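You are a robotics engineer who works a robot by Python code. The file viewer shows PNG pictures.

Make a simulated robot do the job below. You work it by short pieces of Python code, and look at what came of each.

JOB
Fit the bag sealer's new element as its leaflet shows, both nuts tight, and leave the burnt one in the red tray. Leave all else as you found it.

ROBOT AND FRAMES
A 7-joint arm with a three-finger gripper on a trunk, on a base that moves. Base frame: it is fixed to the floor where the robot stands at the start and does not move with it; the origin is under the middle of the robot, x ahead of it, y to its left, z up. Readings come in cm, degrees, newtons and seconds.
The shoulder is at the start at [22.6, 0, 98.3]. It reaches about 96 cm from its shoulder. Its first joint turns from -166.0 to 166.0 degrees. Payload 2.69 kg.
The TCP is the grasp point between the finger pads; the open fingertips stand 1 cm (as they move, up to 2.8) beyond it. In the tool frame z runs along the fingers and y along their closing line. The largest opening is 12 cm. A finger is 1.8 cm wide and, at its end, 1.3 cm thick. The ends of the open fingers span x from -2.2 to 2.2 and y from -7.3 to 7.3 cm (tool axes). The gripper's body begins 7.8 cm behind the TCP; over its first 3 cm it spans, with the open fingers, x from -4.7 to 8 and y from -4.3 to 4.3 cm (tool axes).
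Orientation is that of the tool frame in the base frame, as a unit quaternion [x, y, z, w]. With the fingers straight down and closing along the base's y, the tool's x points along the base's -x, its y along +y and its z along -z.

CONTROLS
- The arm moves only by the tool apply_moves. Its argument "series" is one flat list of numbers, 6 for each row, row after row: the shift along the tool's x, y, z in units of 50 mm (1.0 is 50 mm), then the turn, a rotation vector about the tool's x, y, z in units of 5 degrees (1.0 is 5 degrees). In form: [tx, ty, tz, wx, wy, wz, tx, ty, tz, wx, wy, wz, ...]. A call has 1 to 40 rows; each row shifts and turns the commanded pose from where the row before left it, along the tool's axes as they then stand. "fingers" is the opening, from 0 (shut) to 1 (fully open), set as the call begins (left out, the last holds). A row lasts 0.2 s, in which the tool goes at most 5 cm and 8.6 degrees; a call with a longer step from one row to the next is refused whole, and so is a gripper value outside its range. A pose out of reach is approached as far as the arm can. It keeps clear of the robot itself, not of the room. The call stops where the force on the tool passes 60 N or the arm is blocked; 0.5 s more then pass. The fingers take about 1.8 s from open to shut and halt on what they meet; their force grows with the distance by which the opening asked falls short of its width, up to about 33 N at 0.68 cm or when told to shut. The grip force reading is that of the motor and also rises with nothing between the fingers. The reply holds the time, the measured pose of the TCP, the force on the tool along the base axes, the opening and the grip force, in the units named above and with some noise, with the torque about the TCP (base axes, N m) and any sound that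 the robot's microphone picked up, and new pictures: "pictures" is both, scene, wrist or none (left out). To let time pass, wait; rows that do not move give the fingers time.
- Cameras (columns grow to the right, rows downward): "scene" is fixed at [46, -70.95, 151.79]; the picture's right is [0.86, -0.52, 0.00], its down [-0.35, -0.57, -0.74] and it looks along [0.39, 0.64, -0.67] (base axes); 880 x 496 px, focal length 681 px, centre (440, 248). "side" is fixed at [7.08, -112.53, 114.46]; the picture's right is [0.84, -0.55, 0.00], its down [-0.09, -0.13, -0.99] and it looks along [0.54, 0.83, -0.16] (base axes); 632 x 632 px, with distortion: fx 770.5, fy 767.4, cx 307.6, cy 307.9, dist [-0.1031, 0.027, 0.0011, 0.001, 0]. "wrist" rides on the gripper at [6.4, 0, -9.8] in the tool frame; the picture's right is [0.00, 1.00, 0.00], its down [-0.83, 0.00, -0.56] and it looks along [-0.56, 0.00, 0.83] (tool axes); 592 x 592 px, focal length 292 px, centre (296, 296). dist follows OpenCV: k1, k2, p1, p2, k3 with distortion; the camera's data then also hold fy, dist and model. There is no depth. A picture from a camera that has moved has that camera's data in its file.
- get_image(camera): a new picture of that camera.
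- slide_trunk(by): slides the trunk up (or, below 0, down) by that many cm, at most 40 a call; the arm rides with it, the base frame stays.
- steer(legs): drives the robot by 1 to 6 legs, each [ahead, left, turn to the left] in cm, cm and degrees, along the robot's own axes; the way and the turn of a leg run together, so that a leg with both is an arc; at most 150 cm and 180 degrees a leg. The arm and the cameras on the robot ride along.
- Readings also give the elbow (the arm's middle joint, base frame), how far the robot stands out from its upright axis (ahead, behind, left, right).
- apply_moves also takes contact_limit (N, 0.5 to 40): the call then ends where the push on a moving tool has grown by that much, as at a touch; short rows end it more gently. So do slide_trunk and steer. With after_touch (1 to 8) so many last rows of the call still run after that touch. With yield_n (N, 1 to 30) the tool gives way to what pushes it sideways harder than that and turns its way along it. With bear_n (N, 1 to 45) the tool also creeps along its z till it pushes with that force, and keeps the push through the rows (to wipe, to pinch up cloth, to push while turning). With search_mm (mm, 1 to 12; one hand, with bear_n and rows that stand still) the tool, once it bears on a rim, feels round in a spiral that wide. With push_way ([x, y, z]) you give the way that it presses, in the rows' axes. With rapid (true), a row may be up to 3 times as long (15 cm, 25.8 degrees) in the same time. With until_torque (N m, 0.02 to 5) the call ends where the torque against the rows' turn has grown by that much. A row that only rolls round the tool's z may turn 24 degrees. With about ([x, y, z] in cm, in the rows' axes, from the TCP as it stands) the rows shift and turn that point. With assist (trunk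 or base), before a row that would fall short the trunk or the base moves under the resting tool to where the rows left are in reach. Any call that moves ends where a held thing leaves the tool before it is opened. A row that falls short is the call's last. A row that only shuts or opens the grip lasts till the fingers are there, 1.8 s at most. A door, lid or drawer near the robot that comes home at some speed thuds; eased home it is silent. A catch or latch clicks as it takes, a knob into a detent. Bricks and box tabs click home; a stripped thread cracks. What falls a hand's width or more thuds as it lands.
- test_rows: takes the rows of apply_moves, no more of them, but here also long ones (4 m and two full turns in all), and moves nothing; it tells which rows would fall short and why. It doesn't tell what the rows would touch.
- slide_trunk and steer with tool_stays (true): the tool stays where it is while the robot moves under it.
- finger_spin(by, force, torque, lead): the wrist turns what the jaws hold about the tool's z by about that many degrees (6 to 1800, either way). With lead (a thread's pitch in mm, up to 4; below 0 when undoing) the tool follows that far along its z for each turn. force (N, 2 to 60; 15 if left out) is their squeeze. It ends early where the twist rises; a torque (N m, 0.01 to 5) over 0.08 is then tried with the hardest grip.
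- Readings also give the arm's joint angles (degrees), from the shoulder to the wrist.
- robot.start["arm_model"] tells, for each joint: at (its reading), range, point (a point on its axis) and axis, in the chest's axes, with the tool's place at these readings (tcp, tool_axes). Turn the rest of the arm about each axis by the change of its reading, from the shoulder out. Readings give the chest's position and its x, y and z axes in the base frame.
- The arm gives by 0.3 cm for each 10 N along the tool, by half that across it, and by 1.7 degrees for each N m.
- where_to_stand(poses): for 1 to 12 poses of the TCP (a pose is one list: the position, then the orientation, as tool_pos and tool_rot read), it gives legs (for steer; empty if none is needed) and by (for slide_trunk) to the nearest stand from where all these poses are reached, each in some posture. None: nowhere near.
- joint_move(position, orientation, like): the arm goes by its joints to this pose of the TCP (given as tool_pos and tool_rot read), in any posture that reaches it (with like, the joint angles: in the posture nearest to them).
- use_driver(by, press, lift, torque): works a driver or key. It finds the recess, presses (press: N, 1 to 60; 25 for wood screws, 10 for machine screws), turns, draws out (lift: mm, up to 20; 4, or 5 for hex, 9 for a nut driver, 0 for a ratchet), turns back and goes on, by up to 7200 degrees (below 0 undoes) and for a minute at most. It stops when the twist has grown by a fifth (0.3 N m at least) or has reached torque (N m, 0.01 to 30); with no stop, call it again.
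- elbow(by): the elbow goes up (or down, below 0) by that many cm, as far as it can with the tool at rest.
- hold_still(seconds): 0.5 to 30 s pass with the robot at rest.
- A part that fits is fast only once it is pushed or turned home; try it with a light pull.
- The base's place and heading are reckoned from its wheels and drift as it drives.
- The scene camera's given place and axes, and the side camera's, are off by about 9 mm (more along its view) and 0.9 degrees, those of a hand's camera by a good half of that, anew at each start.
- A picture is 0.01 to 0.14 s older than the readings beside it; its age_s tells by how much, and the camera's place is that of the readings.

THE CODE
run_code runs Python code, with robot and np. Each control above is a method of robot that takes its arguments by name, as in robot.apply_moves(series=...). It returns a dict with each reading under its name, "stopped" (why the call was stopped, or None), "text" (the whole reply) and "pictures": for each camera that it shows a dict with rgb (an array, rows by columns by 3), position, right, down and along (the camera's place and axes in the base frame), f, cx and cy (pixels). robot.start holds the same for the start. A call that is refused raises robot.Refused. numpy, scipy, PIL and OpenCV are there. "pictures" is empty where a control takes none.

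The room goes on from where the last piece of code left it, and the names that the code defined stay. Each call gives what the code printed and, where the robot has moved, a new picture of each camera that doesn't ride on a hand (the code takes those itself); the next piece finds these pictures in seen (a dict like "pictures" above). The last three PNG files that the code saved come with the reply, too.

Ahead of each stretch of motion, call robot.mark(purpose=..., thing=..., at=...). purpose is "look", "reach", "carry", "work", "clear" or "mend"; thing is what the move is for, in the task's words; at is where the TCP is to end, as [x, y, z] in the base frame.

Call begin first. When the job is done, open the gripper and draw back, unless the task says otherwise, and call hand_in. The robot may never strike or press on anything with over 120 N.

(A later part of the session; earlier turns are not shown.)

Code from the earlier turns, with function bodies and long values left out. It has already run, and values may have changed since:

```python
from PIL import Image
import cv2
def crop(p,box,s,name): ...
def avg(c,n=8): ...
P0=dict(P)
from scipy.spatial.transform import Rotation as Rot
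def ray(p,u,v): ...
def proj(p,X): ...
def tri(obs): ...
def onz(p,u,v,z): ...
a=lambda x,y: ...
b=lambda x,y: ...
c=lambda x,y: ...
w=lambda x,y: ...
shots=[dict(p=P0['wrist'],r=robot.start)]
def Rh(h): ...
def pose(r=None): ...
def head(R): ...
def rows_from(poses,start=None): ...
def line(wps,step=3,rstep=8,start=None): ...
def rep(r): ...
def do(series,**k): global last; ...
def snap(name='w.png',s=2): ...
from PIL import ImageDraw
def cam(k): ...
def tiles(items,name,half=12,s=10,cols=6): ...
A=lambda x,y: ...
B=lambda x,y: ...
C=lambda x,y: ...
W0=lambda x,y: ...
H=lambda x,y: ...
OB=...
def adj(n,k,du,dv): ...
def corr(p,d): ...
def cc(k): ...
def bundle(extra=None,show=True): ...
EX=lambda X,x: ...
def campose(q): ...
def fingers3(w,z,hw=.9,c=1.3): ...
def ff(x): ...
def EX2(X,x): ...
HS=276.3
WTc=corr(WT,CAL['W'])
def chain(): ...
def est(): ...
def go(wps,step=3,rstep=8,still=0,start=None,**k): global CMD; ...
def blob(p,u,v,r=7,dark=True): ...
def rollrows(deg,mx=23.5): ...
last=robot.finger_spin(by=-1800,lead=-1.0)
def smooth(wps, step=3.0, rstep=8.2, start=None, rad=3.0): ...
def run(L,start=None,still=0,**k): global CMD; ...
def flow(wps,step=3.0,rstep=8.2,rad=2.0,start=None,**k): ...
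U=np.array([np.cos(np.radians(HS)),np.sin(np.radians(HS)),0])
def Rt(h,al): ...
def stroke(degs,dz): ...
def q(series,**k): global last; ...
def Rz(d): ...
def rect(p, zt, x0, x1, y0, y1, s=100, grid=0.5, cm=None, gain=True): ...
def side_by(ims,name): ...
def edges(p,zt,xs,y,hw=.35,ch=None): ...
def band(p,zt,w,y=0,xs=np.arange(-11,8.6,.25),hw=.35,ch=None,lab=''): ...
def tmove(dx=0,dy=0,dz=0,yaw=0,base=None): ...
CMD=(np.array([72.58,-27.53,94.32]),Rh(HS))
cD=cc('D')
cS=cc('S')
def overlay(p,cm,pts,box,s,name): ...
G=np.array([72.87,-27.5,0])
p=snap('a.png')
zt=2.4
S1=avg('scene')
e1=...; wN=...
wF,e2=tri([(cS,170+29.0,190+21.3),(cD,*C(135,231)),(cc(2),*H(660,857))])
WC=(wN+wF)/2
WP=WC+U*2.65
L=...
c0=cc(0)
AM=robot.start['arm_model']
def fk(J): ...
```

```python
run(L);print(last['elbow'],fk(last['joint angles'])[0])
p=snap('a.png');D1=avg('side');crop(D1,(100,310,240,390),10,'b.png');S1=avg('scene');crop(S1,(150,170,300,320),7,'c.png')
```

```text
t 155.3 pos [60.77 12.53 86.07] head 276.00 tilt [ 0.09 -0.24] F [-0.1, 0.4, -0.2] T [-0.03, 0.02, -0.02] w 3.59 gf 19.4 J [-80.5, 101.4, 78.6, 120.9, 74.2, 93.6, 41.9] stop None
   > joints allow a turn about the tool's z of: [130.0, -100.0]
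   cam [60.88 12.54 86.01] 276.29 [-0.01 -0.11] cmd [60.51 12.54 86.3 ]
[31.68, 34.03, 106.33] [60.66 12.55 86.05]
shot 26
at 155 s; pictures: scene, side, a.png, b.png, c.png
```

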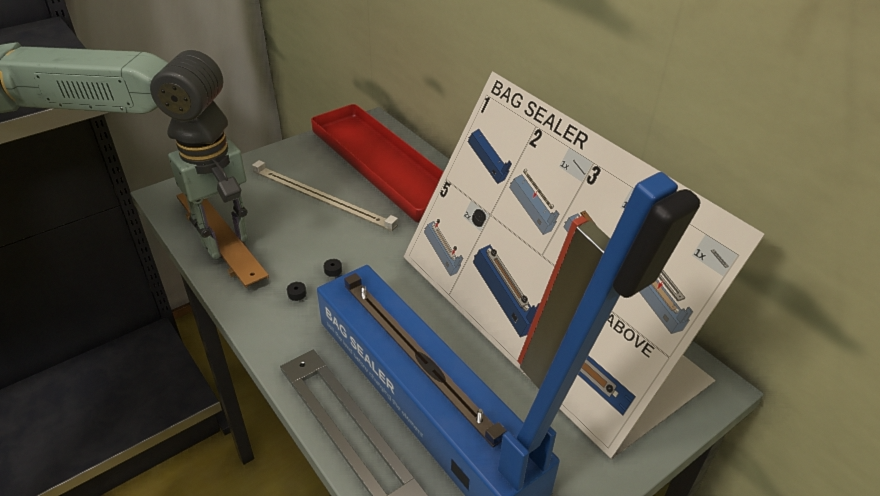

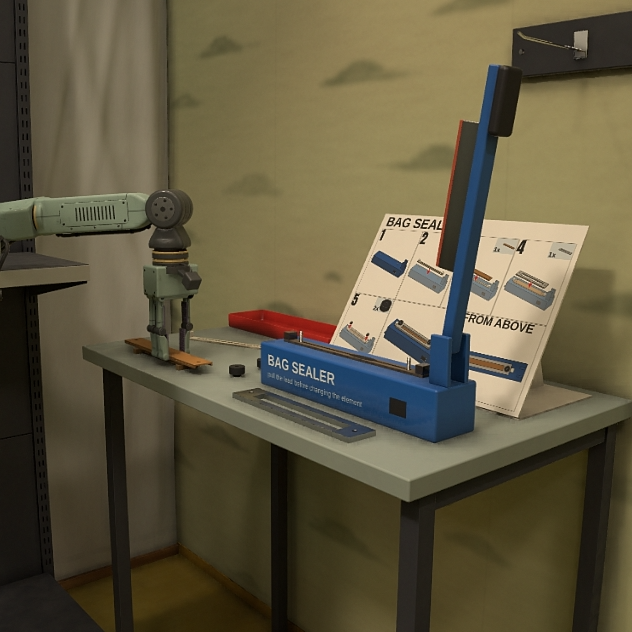

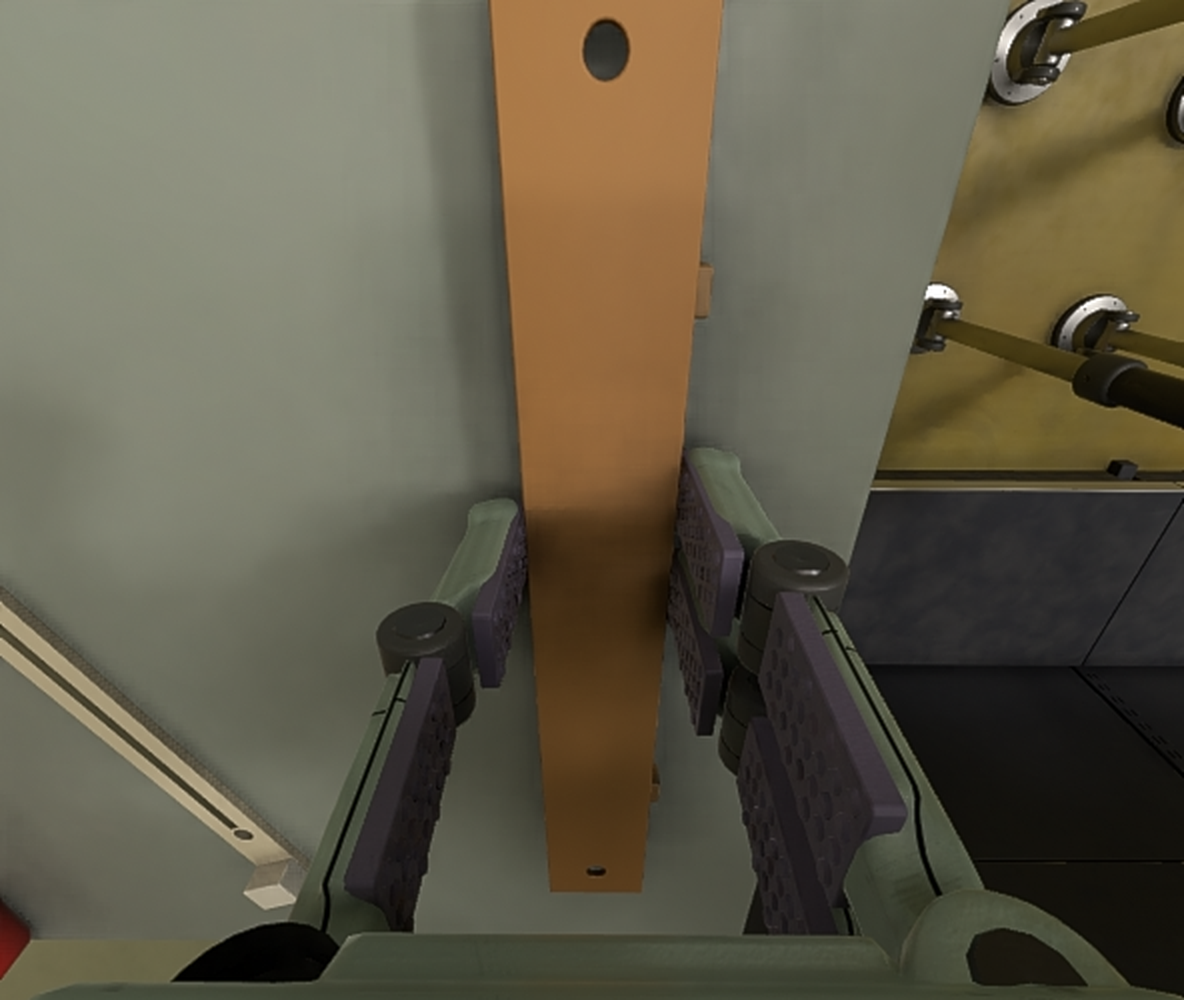

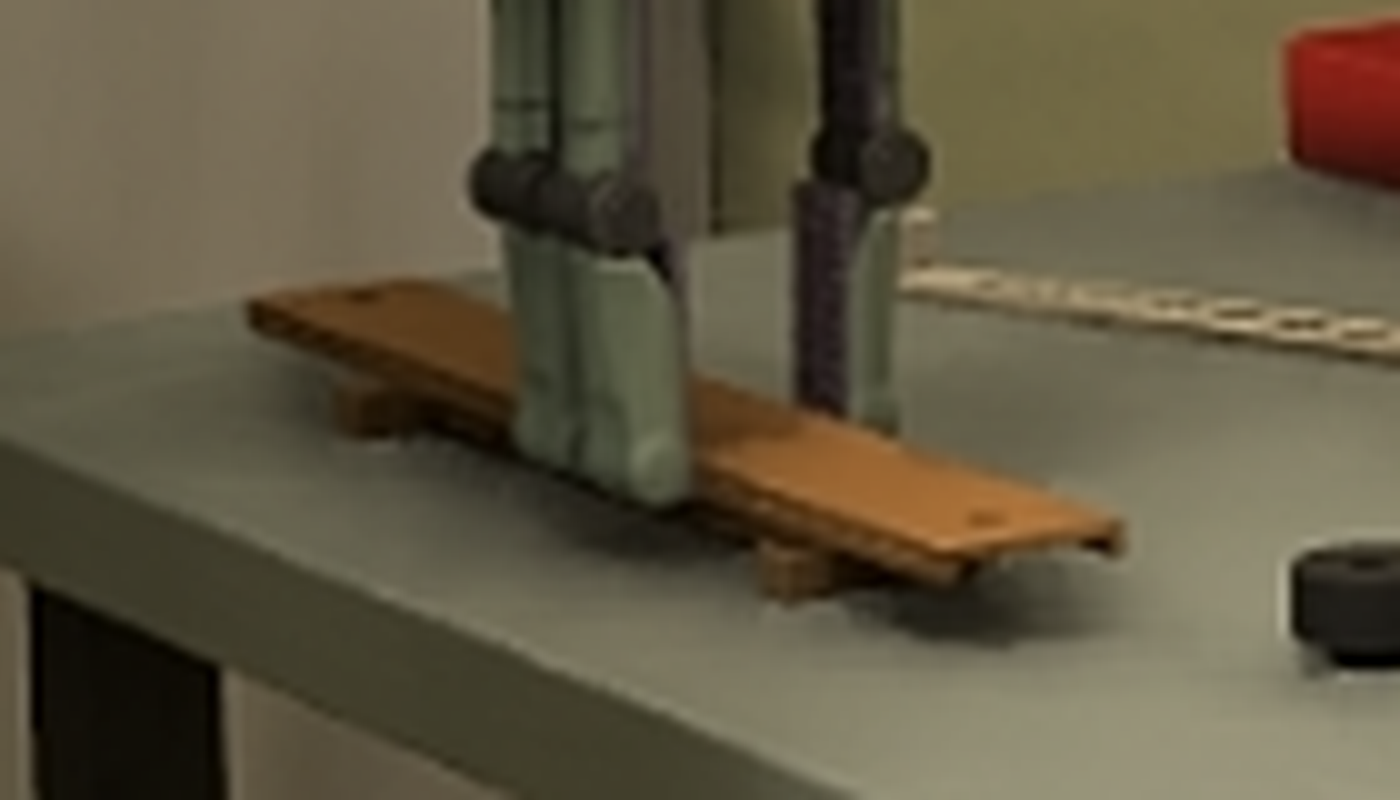

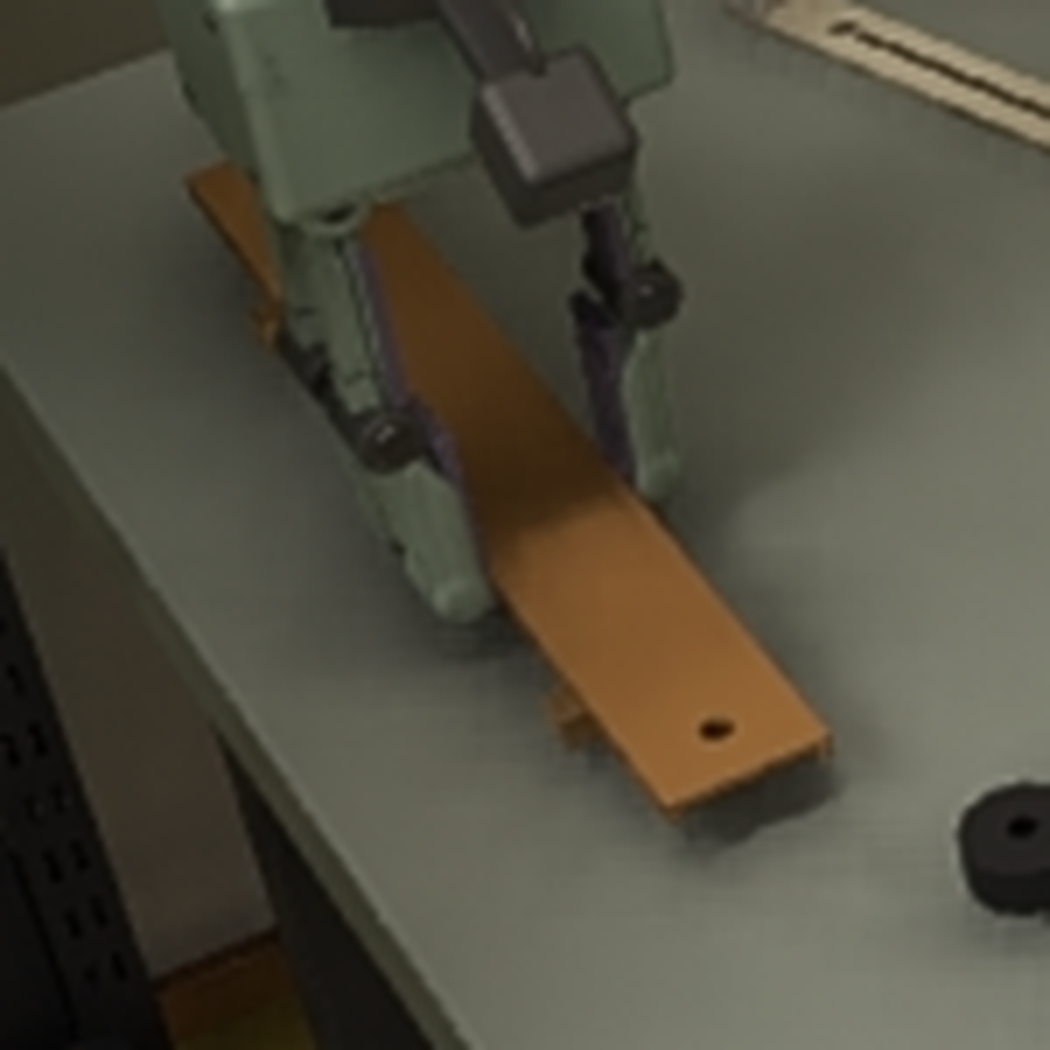

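```python
c9=cc(9);e1=onz(c9,*H(222,588),82.62);e2=onz(c9,*H(260,701),82.62);wl=np.linalg.norm(e1-e2);print(wl)
zt=86.05-82.65;r1=onz(WTc,*H(712,292),zt);r2=onz(WTc,*H(659,793),zt);print(r1,r2)
dy=(r1[1]+r2[1])/2-wl/2;print(dy)
go([(*tmove(0,dy,.25),.3),(*tmove(0,dy,1.0),.1)],contact_limit=2.5)
p=snap('a.png');D1=avg('side');crop(D1,(100,310,240,390),10,'b.png')
```

```text
4.027695736917191
[5.37 2.29 3.4 ] [-10.82   2.24   3.4 ]
0.24937837276908903
t 156.7 pos [60.38 12.45 85.85] head 276.00 tilt [ 0.01 -0.16] F [0.0, 0.7, -0.3] T [0.0, -0.01, -0.02] w 3.59 gf 19.3 J [-80.9, 101.2, 78.7, 121.5, 74.4, 93.5, 41.7] stop stopped in row 4: the force on the tool changed by as much as was asked; the commanded pose now lies on the row's line, as far along as the tool got
   > joints allow a turn about the tool's z of: [130.0, -100.0]
   > stopped in row 4: the force on the tool changed by as much as was asked; the commanded pose now lies on the row's line, as far along as the tool got
   cam [60.54 12.6  85.67] 276.20 [ 0.01 -0.1 ] cmd [60.46 12.52 85.76]
shot 27
at 157 s; pictures: scene, side, a.png, b.png
```

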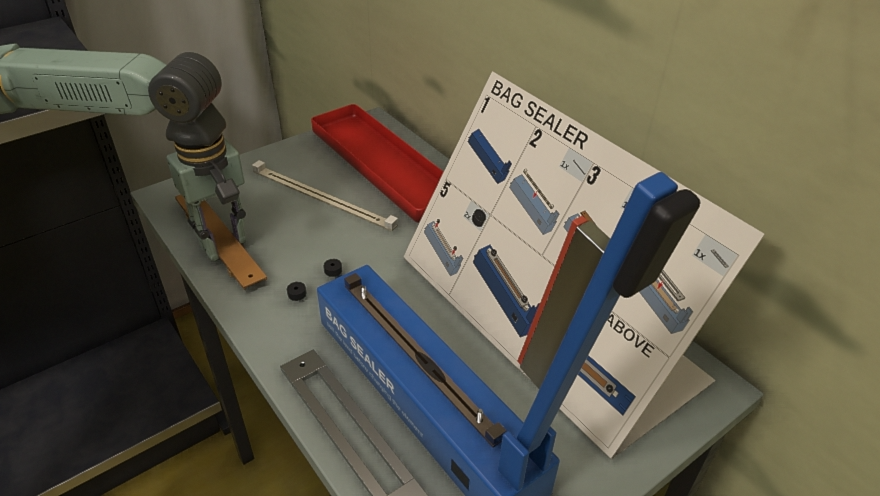

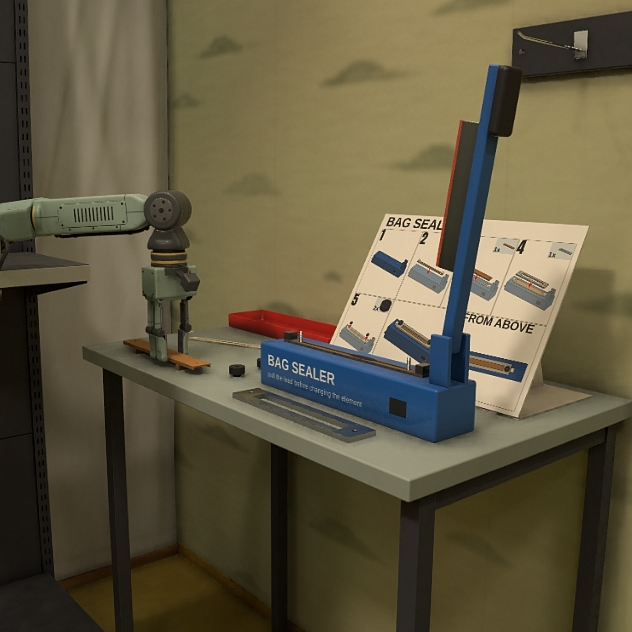

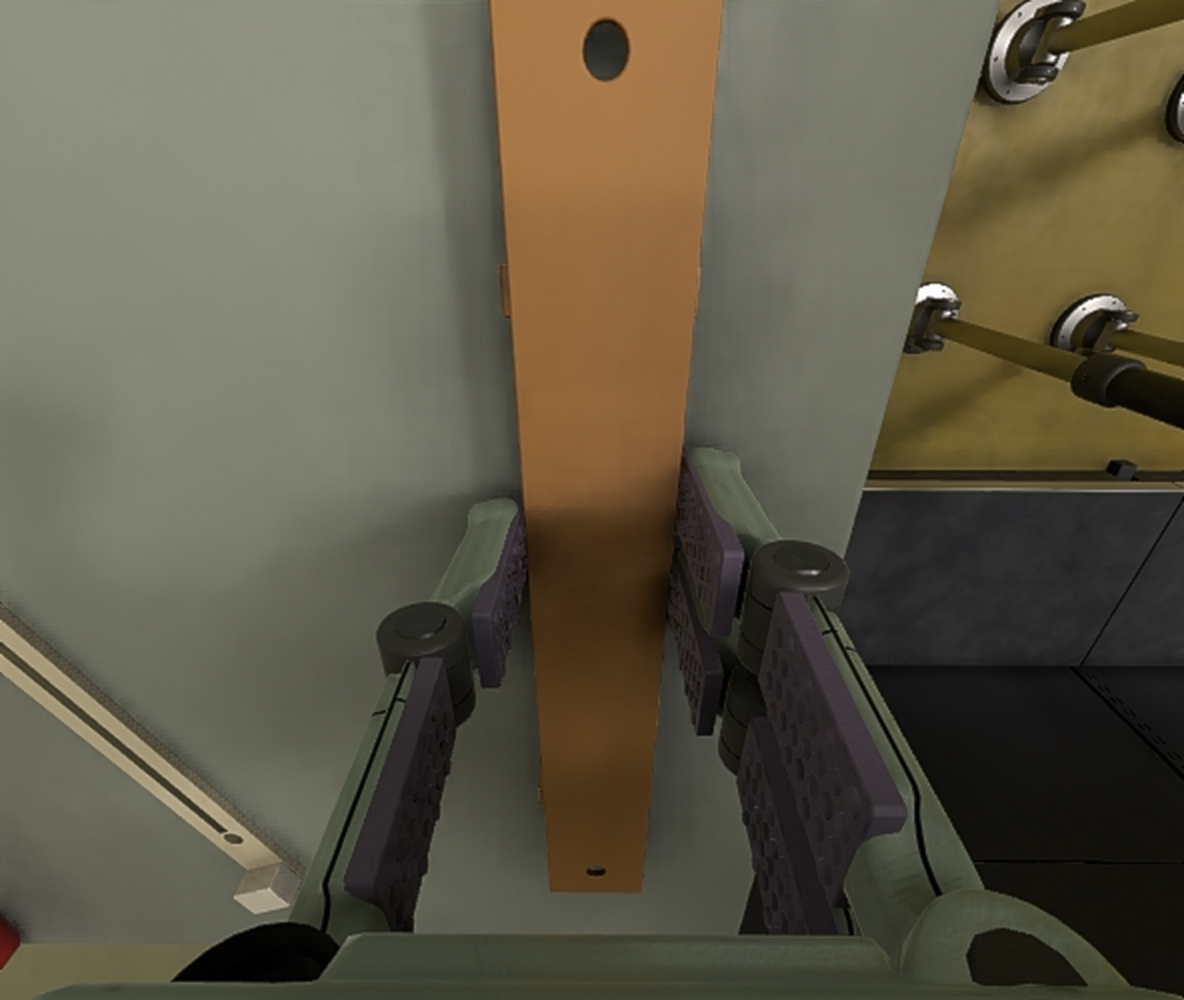

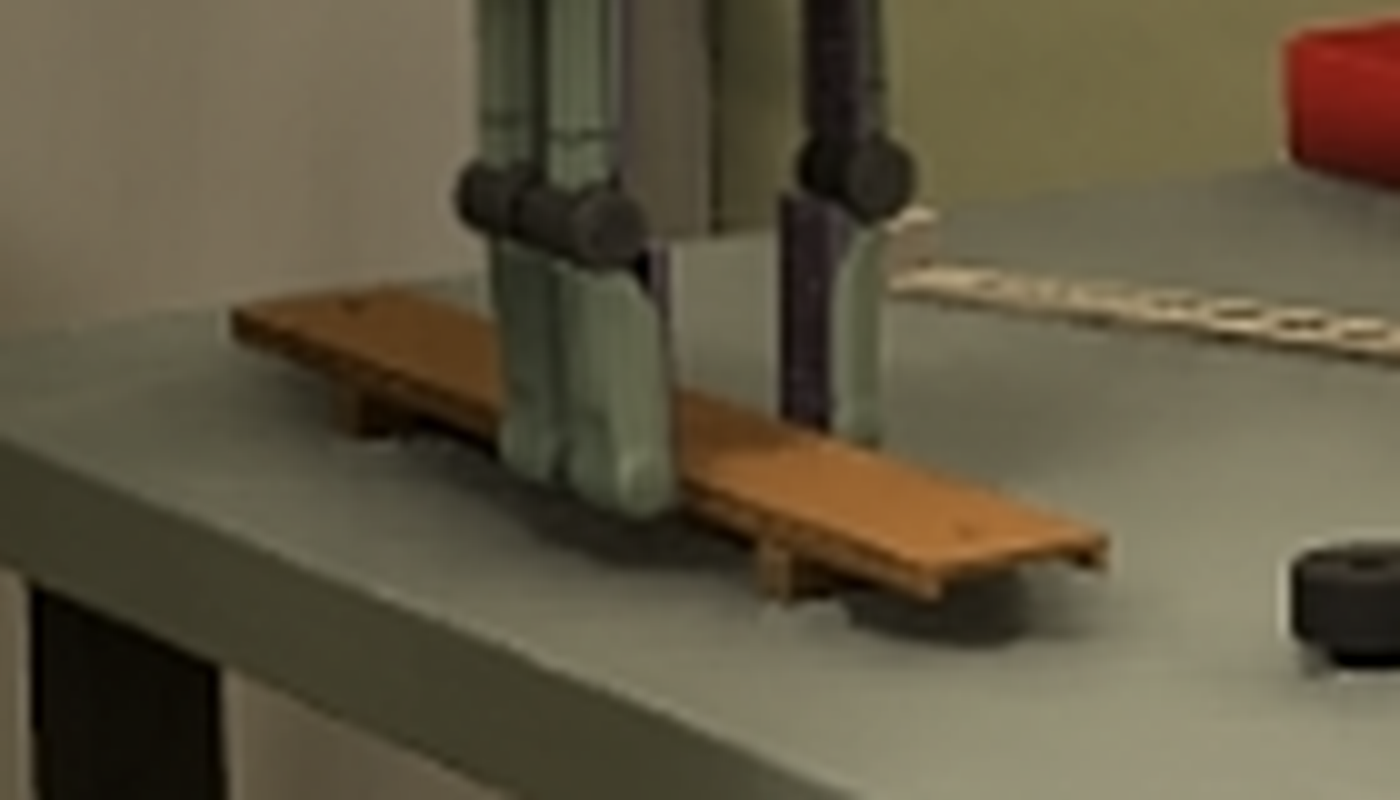

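```python
CRpose=CMD
robot.mark(purpose='clear',thing='cover strip',at=list(CMD[0]+[0,0,4]))
do([0.]*6,fingers=0.39)
p=snap('c.png');CRshot=len(shots)-1
robot.mark(purpose='reach',thing='burnt element',at=list(G+[0,0,91.9]))
flow([(CMD[0]+[0,0,5],Rh(HS)),([63.5,3,96],Rh(HS)),(G+[0,0,96]-U*1.5,Rh(HS)),(G+[0,0,93.4],Rh(HS))],step=3.8,rad=2.2)
p=snap('a.png');zt=4.05
band(p,zt,1.8,0,lab='elem');band(p,zt+.55,7.8,0,xs=np.r_[np.arange(-14,-6,.25),np.arange(2,9,.25)],lab='body')
side_by([rect(p,zt,7.5,10,-1.25,1.25,200),rect(p,zt,-17.5,-13,-1.25,1.25,200)],'b.png')
```

```text
t 157.2 pos [60.39 12.45 85.85] head 276.00 tilt [ 0.01 -0.16] F [0.6, -0.5, 0.6] T [0.02, -0.01, -0.01] w 4.65 gf 0.0 J [-80.9, 101.2, 78.7, 121.5, 74.4, 93.5, 41.7] stop None
   > mean force: [-0.43, 0.48, 0.11]
   > joints allow a turn about the tool's z of: [130.0, -100.0]
shot 28
t 160.8 pos [ 72.8  -27.39  93.43] head 276.16 tilt [-0.25  0.07] F [0.4, -0.7, -0.1] T [0.02, -0.02, 0.02] w 4.65 gf 0.1 J [-13.3, 111.6, 87.6, 78.8, 69.1, 96.3, 16.8] stop None
   > joints allow a turn about the tool's z of: [150.0, -190.0]
   cam [ 72.89 -27.34  93.38] 276.39 [0.  0.1] cmd [ 72.87 -27.5   93.4 ]
shot 29
elem y0 0.057 yaw 0.07 width 1.766 taper -0.00 sd 0.010 0.011
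body y0 0.067 yaw 0.12 width 7.747 taper 0.07 sd 0.014 0.011
at 161 s; pictures: scene, side, c.png, a.png, b.png
```

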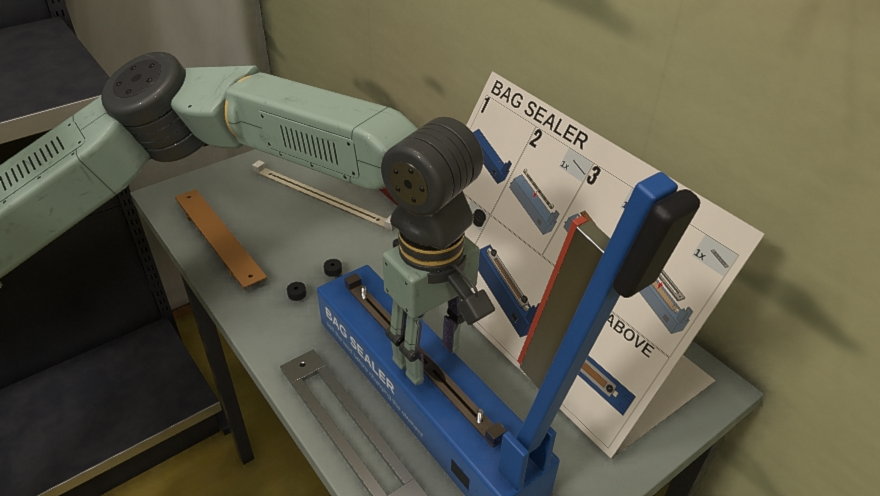

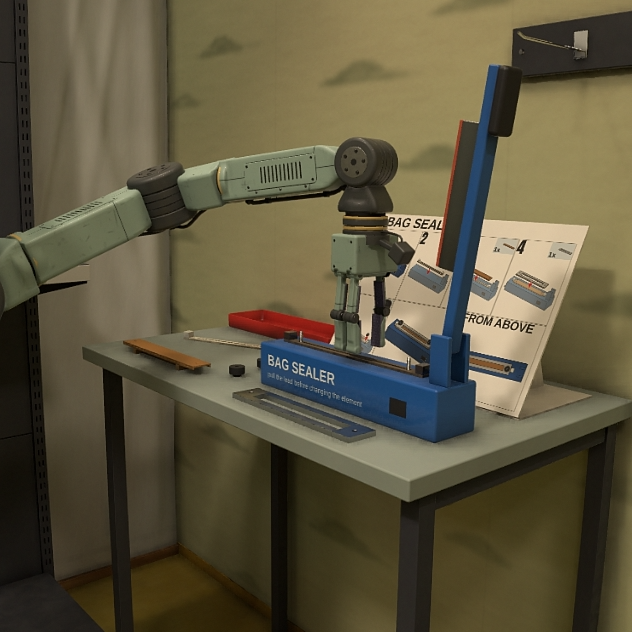

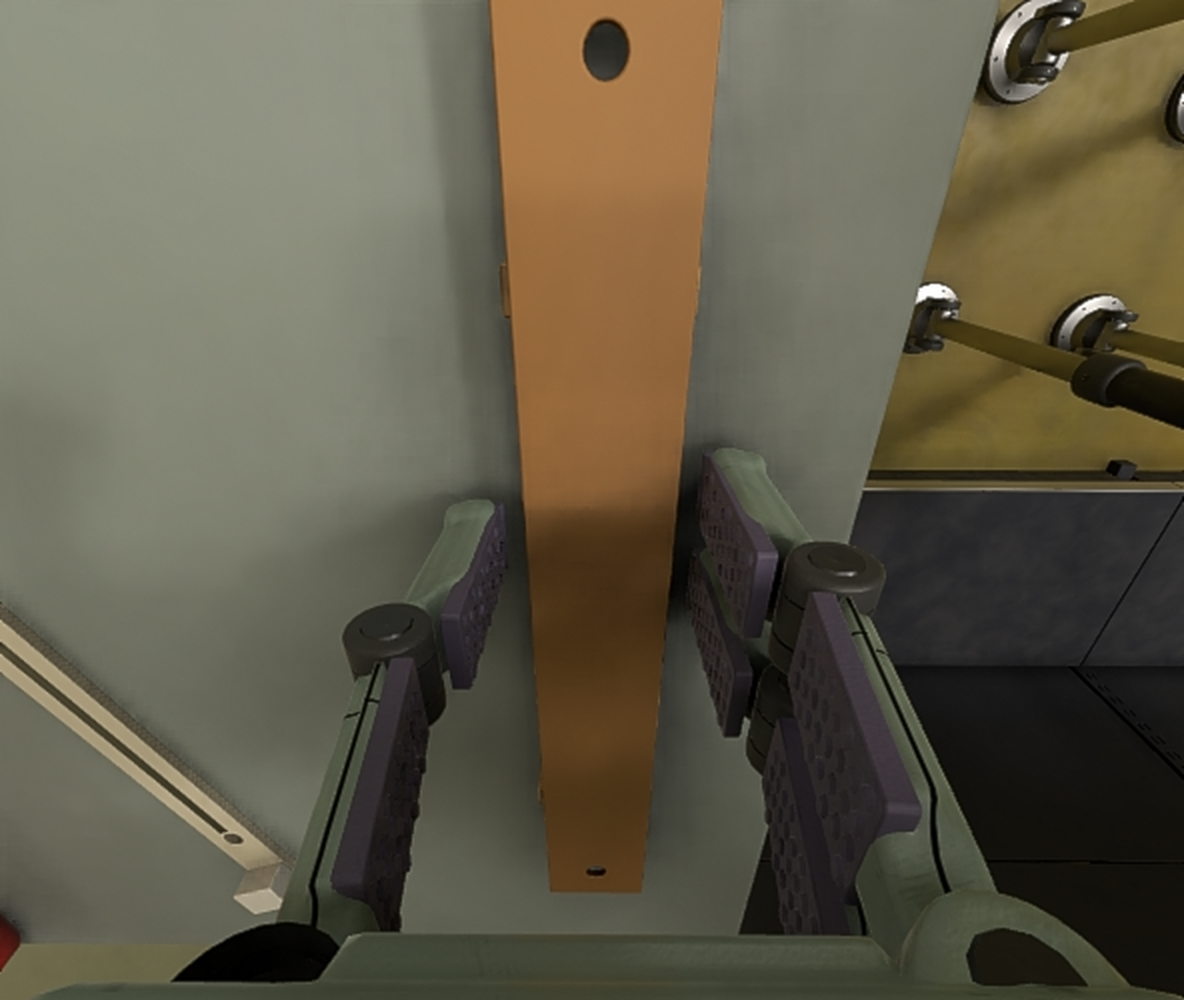

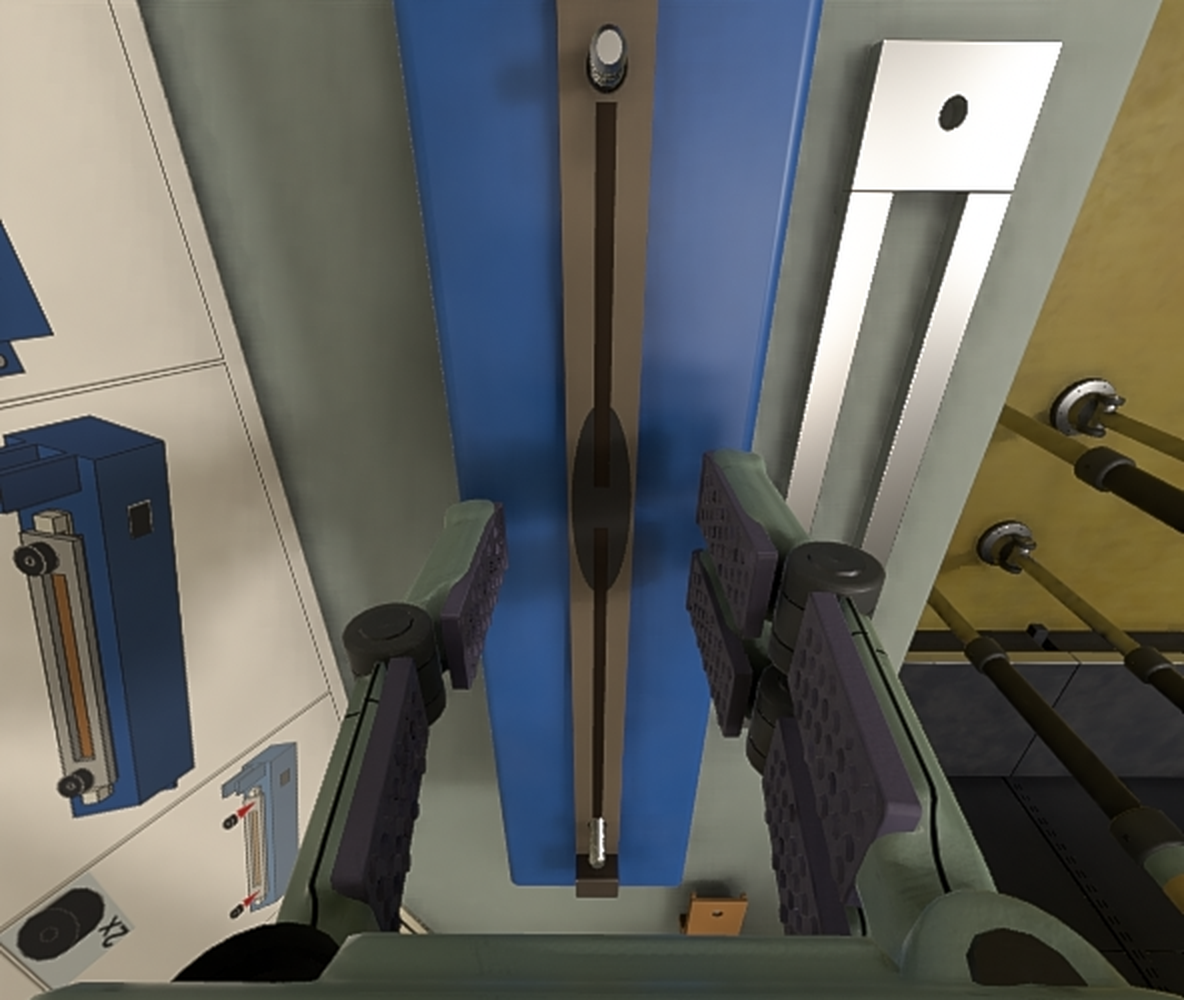

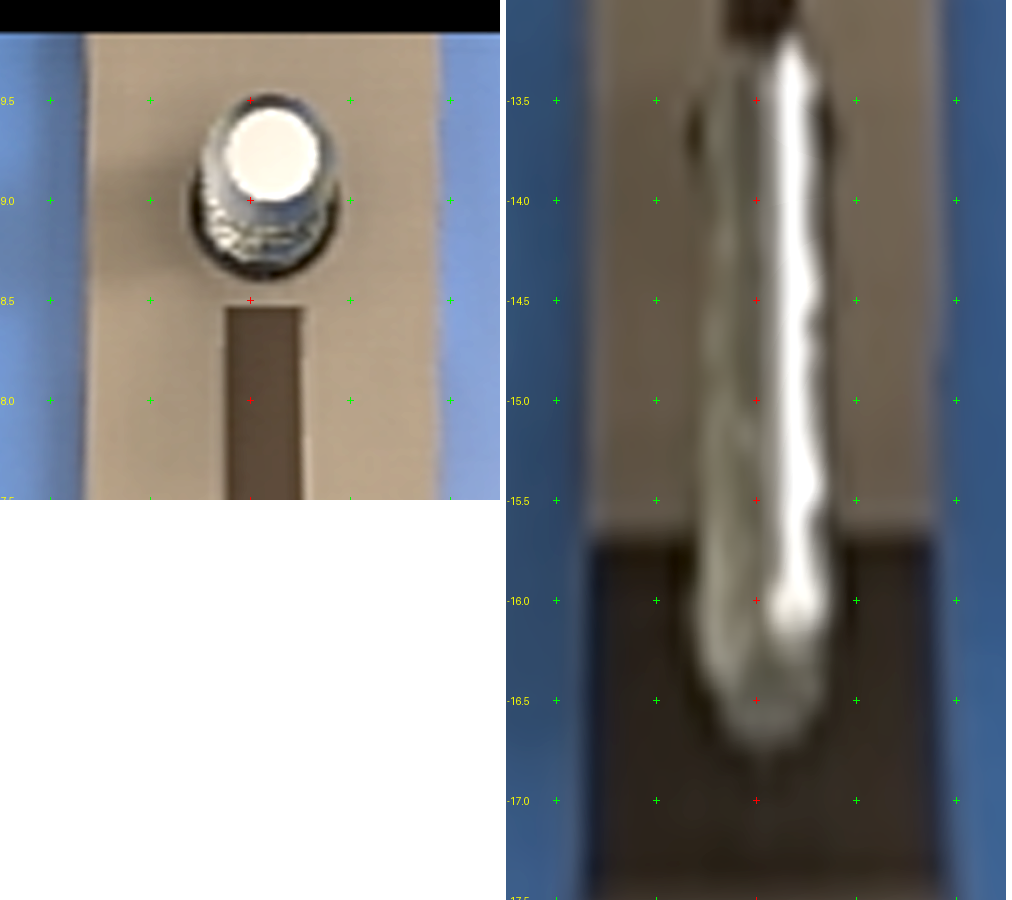

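```python
go([(*tmove(.1,.05,1.25),.45),(*tmove(.1,.05,2.05),.1)],fingers=0.23,contact_limit=2.5)
do([0.]*6,fingers=0.11)
ELpose=CMD;p=snap('a.png');ELshot=len(shots)-1;zt=2.55
band(p,zt,1.8,0,lab='elem',xs=np.r_[np.arange(-14,-8,.25),np.arange(3,9,.25)])
side_by([rect(p,zt,7.5,10,-1.25,1.25,200),rect(p,zt,-17.5,-13,-1.25,1.25,200)],'b.png')
D1=avg('side');crop(D1,(310,330,400,380),15,'c.png')
```

```text
t 163.2 pos [ 72.66 -27.33  91.93] head 276.32 tilt [ 0.09 -0.24] F [0.4, 0.1, 0.5] T [-0.01, 0.02, -0.01] w 2.73 gf 0.0 J [-13.6, 110.5, 88.4, 80.3, 69.9, 94.8, 15.8] stop stopped in row 10: the force on the tool changed by as much as was asked; the commanded pose now lies on the row's line, as far along as the tool got
   > joints allow a turn about the tool's z of: [160.0, -190.0]
   > stopped in row 10: the force on the tool changed by as much as was asked; the commanded pose now lies on the row's line, as far along as the tool got
   cam [ 72.75 -27.45  91.85] 276.70 [-0.08  0.01] cmd [ 72.7  -27.39  91.89]
t 164.4 pos [ 72.65 -27.33  91.93] head 276.32 tilt [ 0.09 -0.24] F [0.9, -0.4, 0.0] T [0.03, -0.01, 0.02] w 1.77 gf 19.1 J [-13.6, 110.5, 88.4, 80.3, 70.0, 94.8, 15.8] stop None
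   > mean force: [0.02, 0.19, -0.09]
   > joints allow a turn about the tool's z of: [160.0, -190.0]
shot 30
elem y0 0.006 yaw 0.31 width 1.774 taper 0.03 sd 0.012 0.012
at 164 s; pictures: scene, side, a.png, b.png, c.png
```

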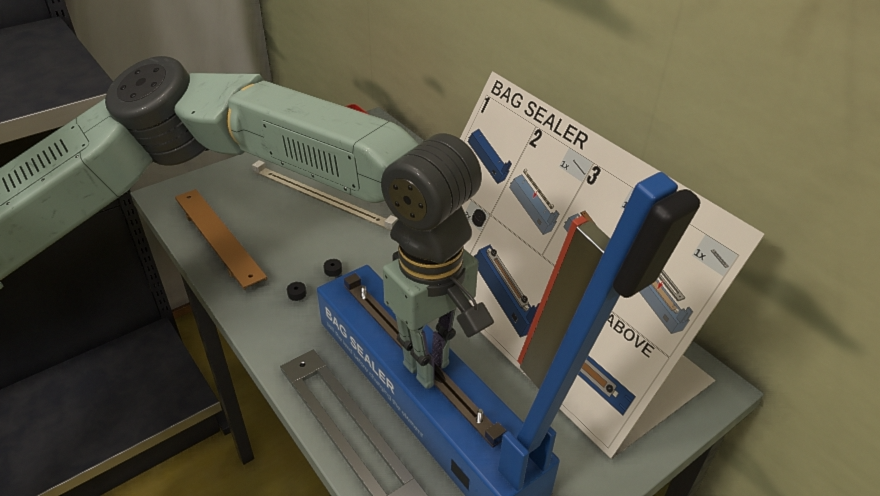

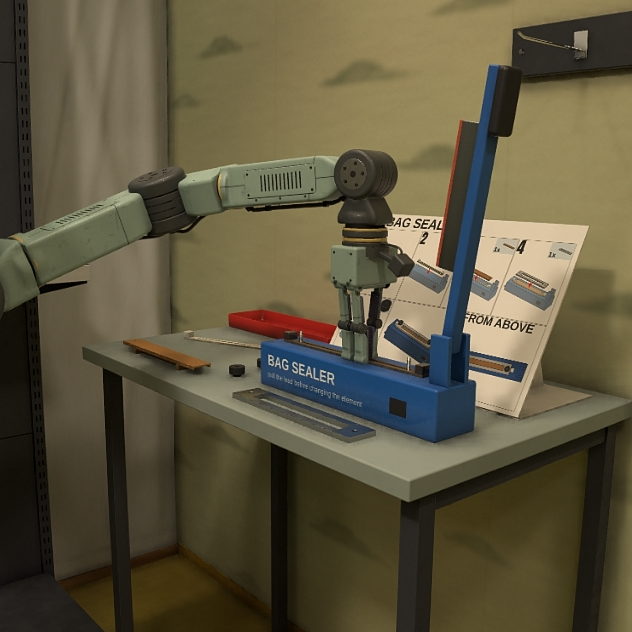

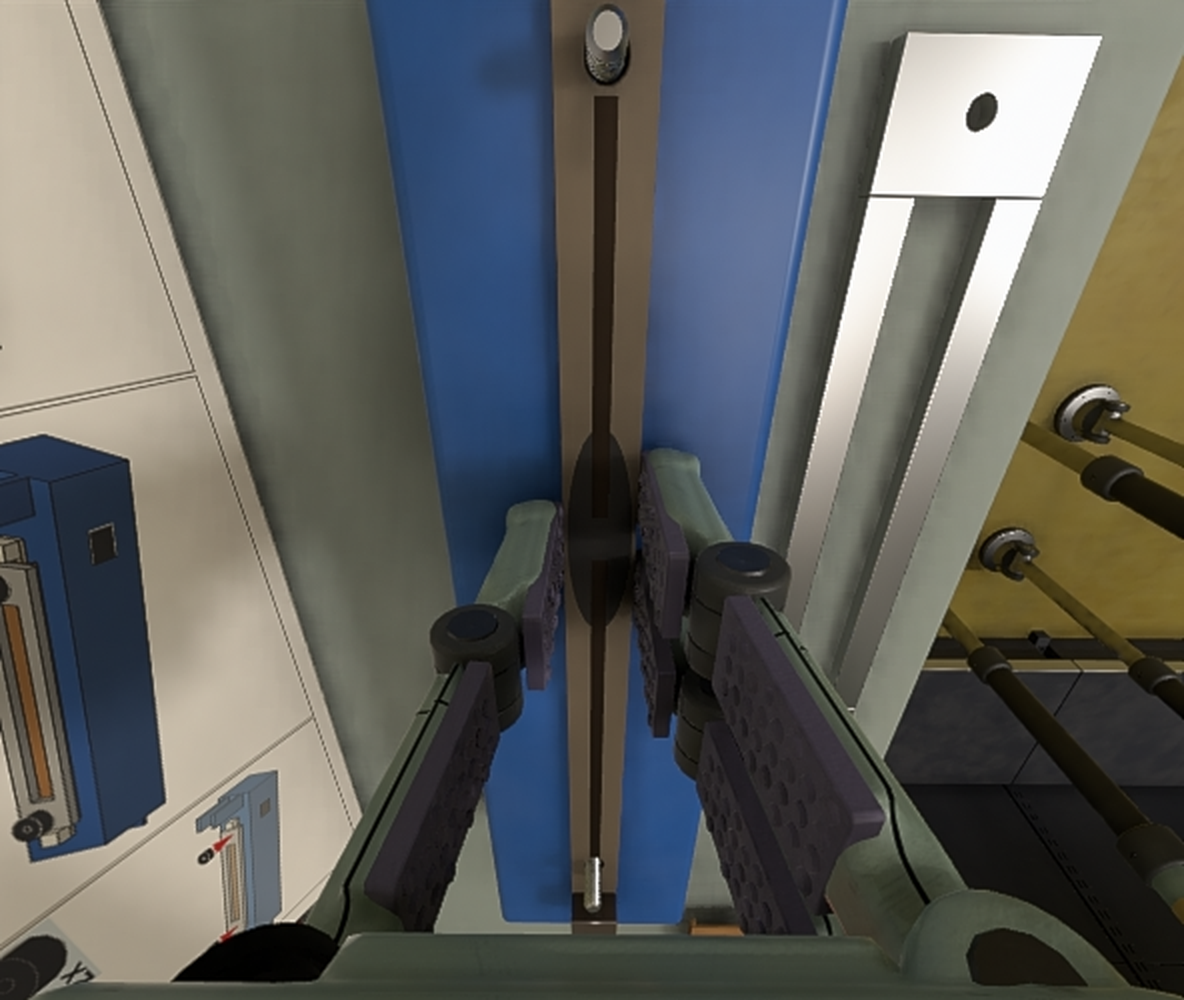

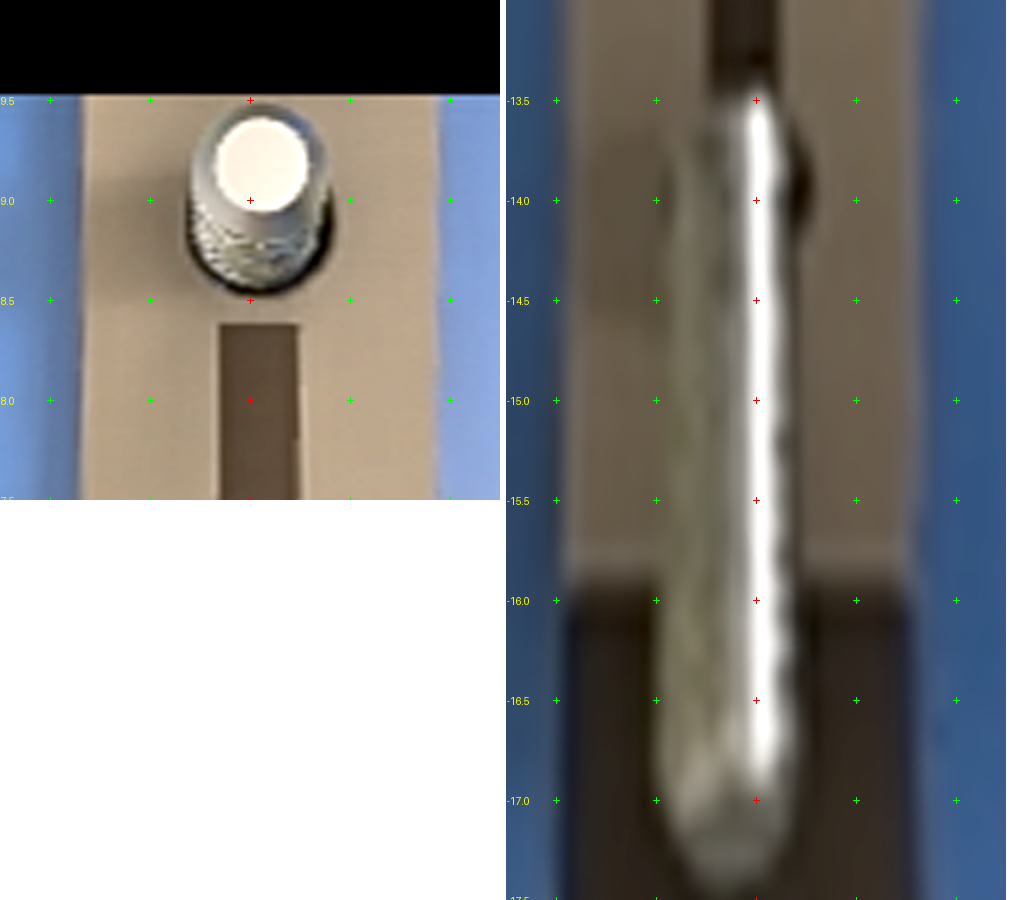

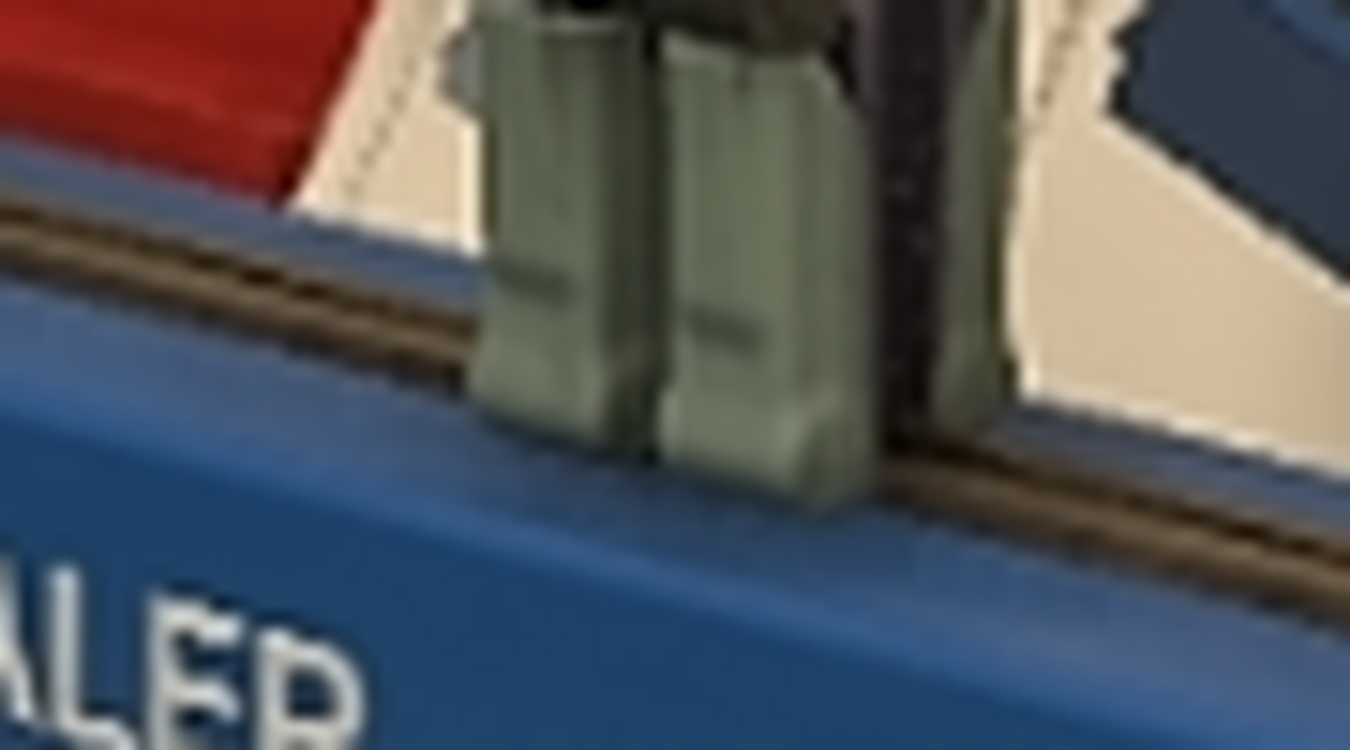

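```python
for n,o in dict(t1=[(cS,*B(638,130)),(cD,*C(476,96))],t2=[(cS,*B(828,62)),(cD,*C(612,80))],t3=[(cS,*B(1110,545)),(cc(1),*H(447,822)),(cc(2),*H(240,670))]).items(): print(n,*tri(o))
robot.mark(purpose='carry',thing='burnt element',at=[91.5,18,85.3])
go([(CMD[0]+[0,0,1.8],CMD[1],.3),(CMD[0]+[0,0,3],CMD[1],.6)],contact_limit=6)
p=snap('a.png');band(p,zt,1.8,0,lab='elem',xs=np.r_[np.arange(-14,-8,.25),np.arange(3,9,.25)])
def topview(p,cm,z,x0,x1,y0,y1,s=25,grid=5):
    xs=x1-(np.arange(int((x1-x0)*s))+.5)/s;ys=y1-(np.arange(int((y1-y0)*s))+.5)/s
    X,Y=np.meshgrid(xs,ys,indexing='ij');uvs=proj(cm,np.stack([X.ravel(),Y.ravel(),np.full(X.size,z)],1)).reshape(*X.shape,2).astype(np.float32)-.5
    im=Image.fromarray(cv2.remap(p['rgb'],uvs[...,0],uvs[...,1],cv2.INTER_CUBIC));d=ImageDraw.Draw(im)
    for x in np.arange(np.ceil(x0/grid)*grid,x1,grid):
        for y in np.arange(np.ceil(y0/grid)*grid,y1,grid):
            a_,b_=(y1-y)*s,(x1-x)*s;d.line([a_-3,b_,a_+3,b_],fill='lime');d.line([a_,b_-3,a_,b_+3],fill='lime');d.text((a_+3,b_+2),'%g,%g'%(x,y),fill='yellow')
    return im
topview(P0['scene'],cS,84.6,68,104,-5,42).save('b.png')
side_by([topview(cam(2),cc(2),84.6,68,104,-5,42,15),topview(cam(1),cc(1),84.6,68,104,-5,42,15)],'c.png')
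```

```text
t1 [85.22 37.82 84.53] [0.01 0.01]
t2 [94.7  39.24 84.42] [0.09 0.09]
t3 [88.49  3.72 84.76] [0.15 0.1  0.13]
t 166.6 pos [ 72.61 -27.51  94.79] head 276.32 tilt [ 0.09 -0.08] F [-0.7, -0.2, -1.5] T [-0.05, -0.02, 0.01] w 1.77 gf 19.5 J [-12.9, 112.6, 86.9, 77.9, 68.4, 97.3, 16.6] stop None
   > joints allow a turn about the tool's z of: [150.0, -190.0]
   cam [ 72.68 -27.53  94.83] 276.64 [-0.01 -0.03] cmd [ 72.7  -27.39  94.89]
shot 31
elem y0 0.003 yaw 0.30 width 1.776 taper 0.00 sd 0.012 0.011
at 167 s; pictures: scene, side, a.png, b.png, c.png
```

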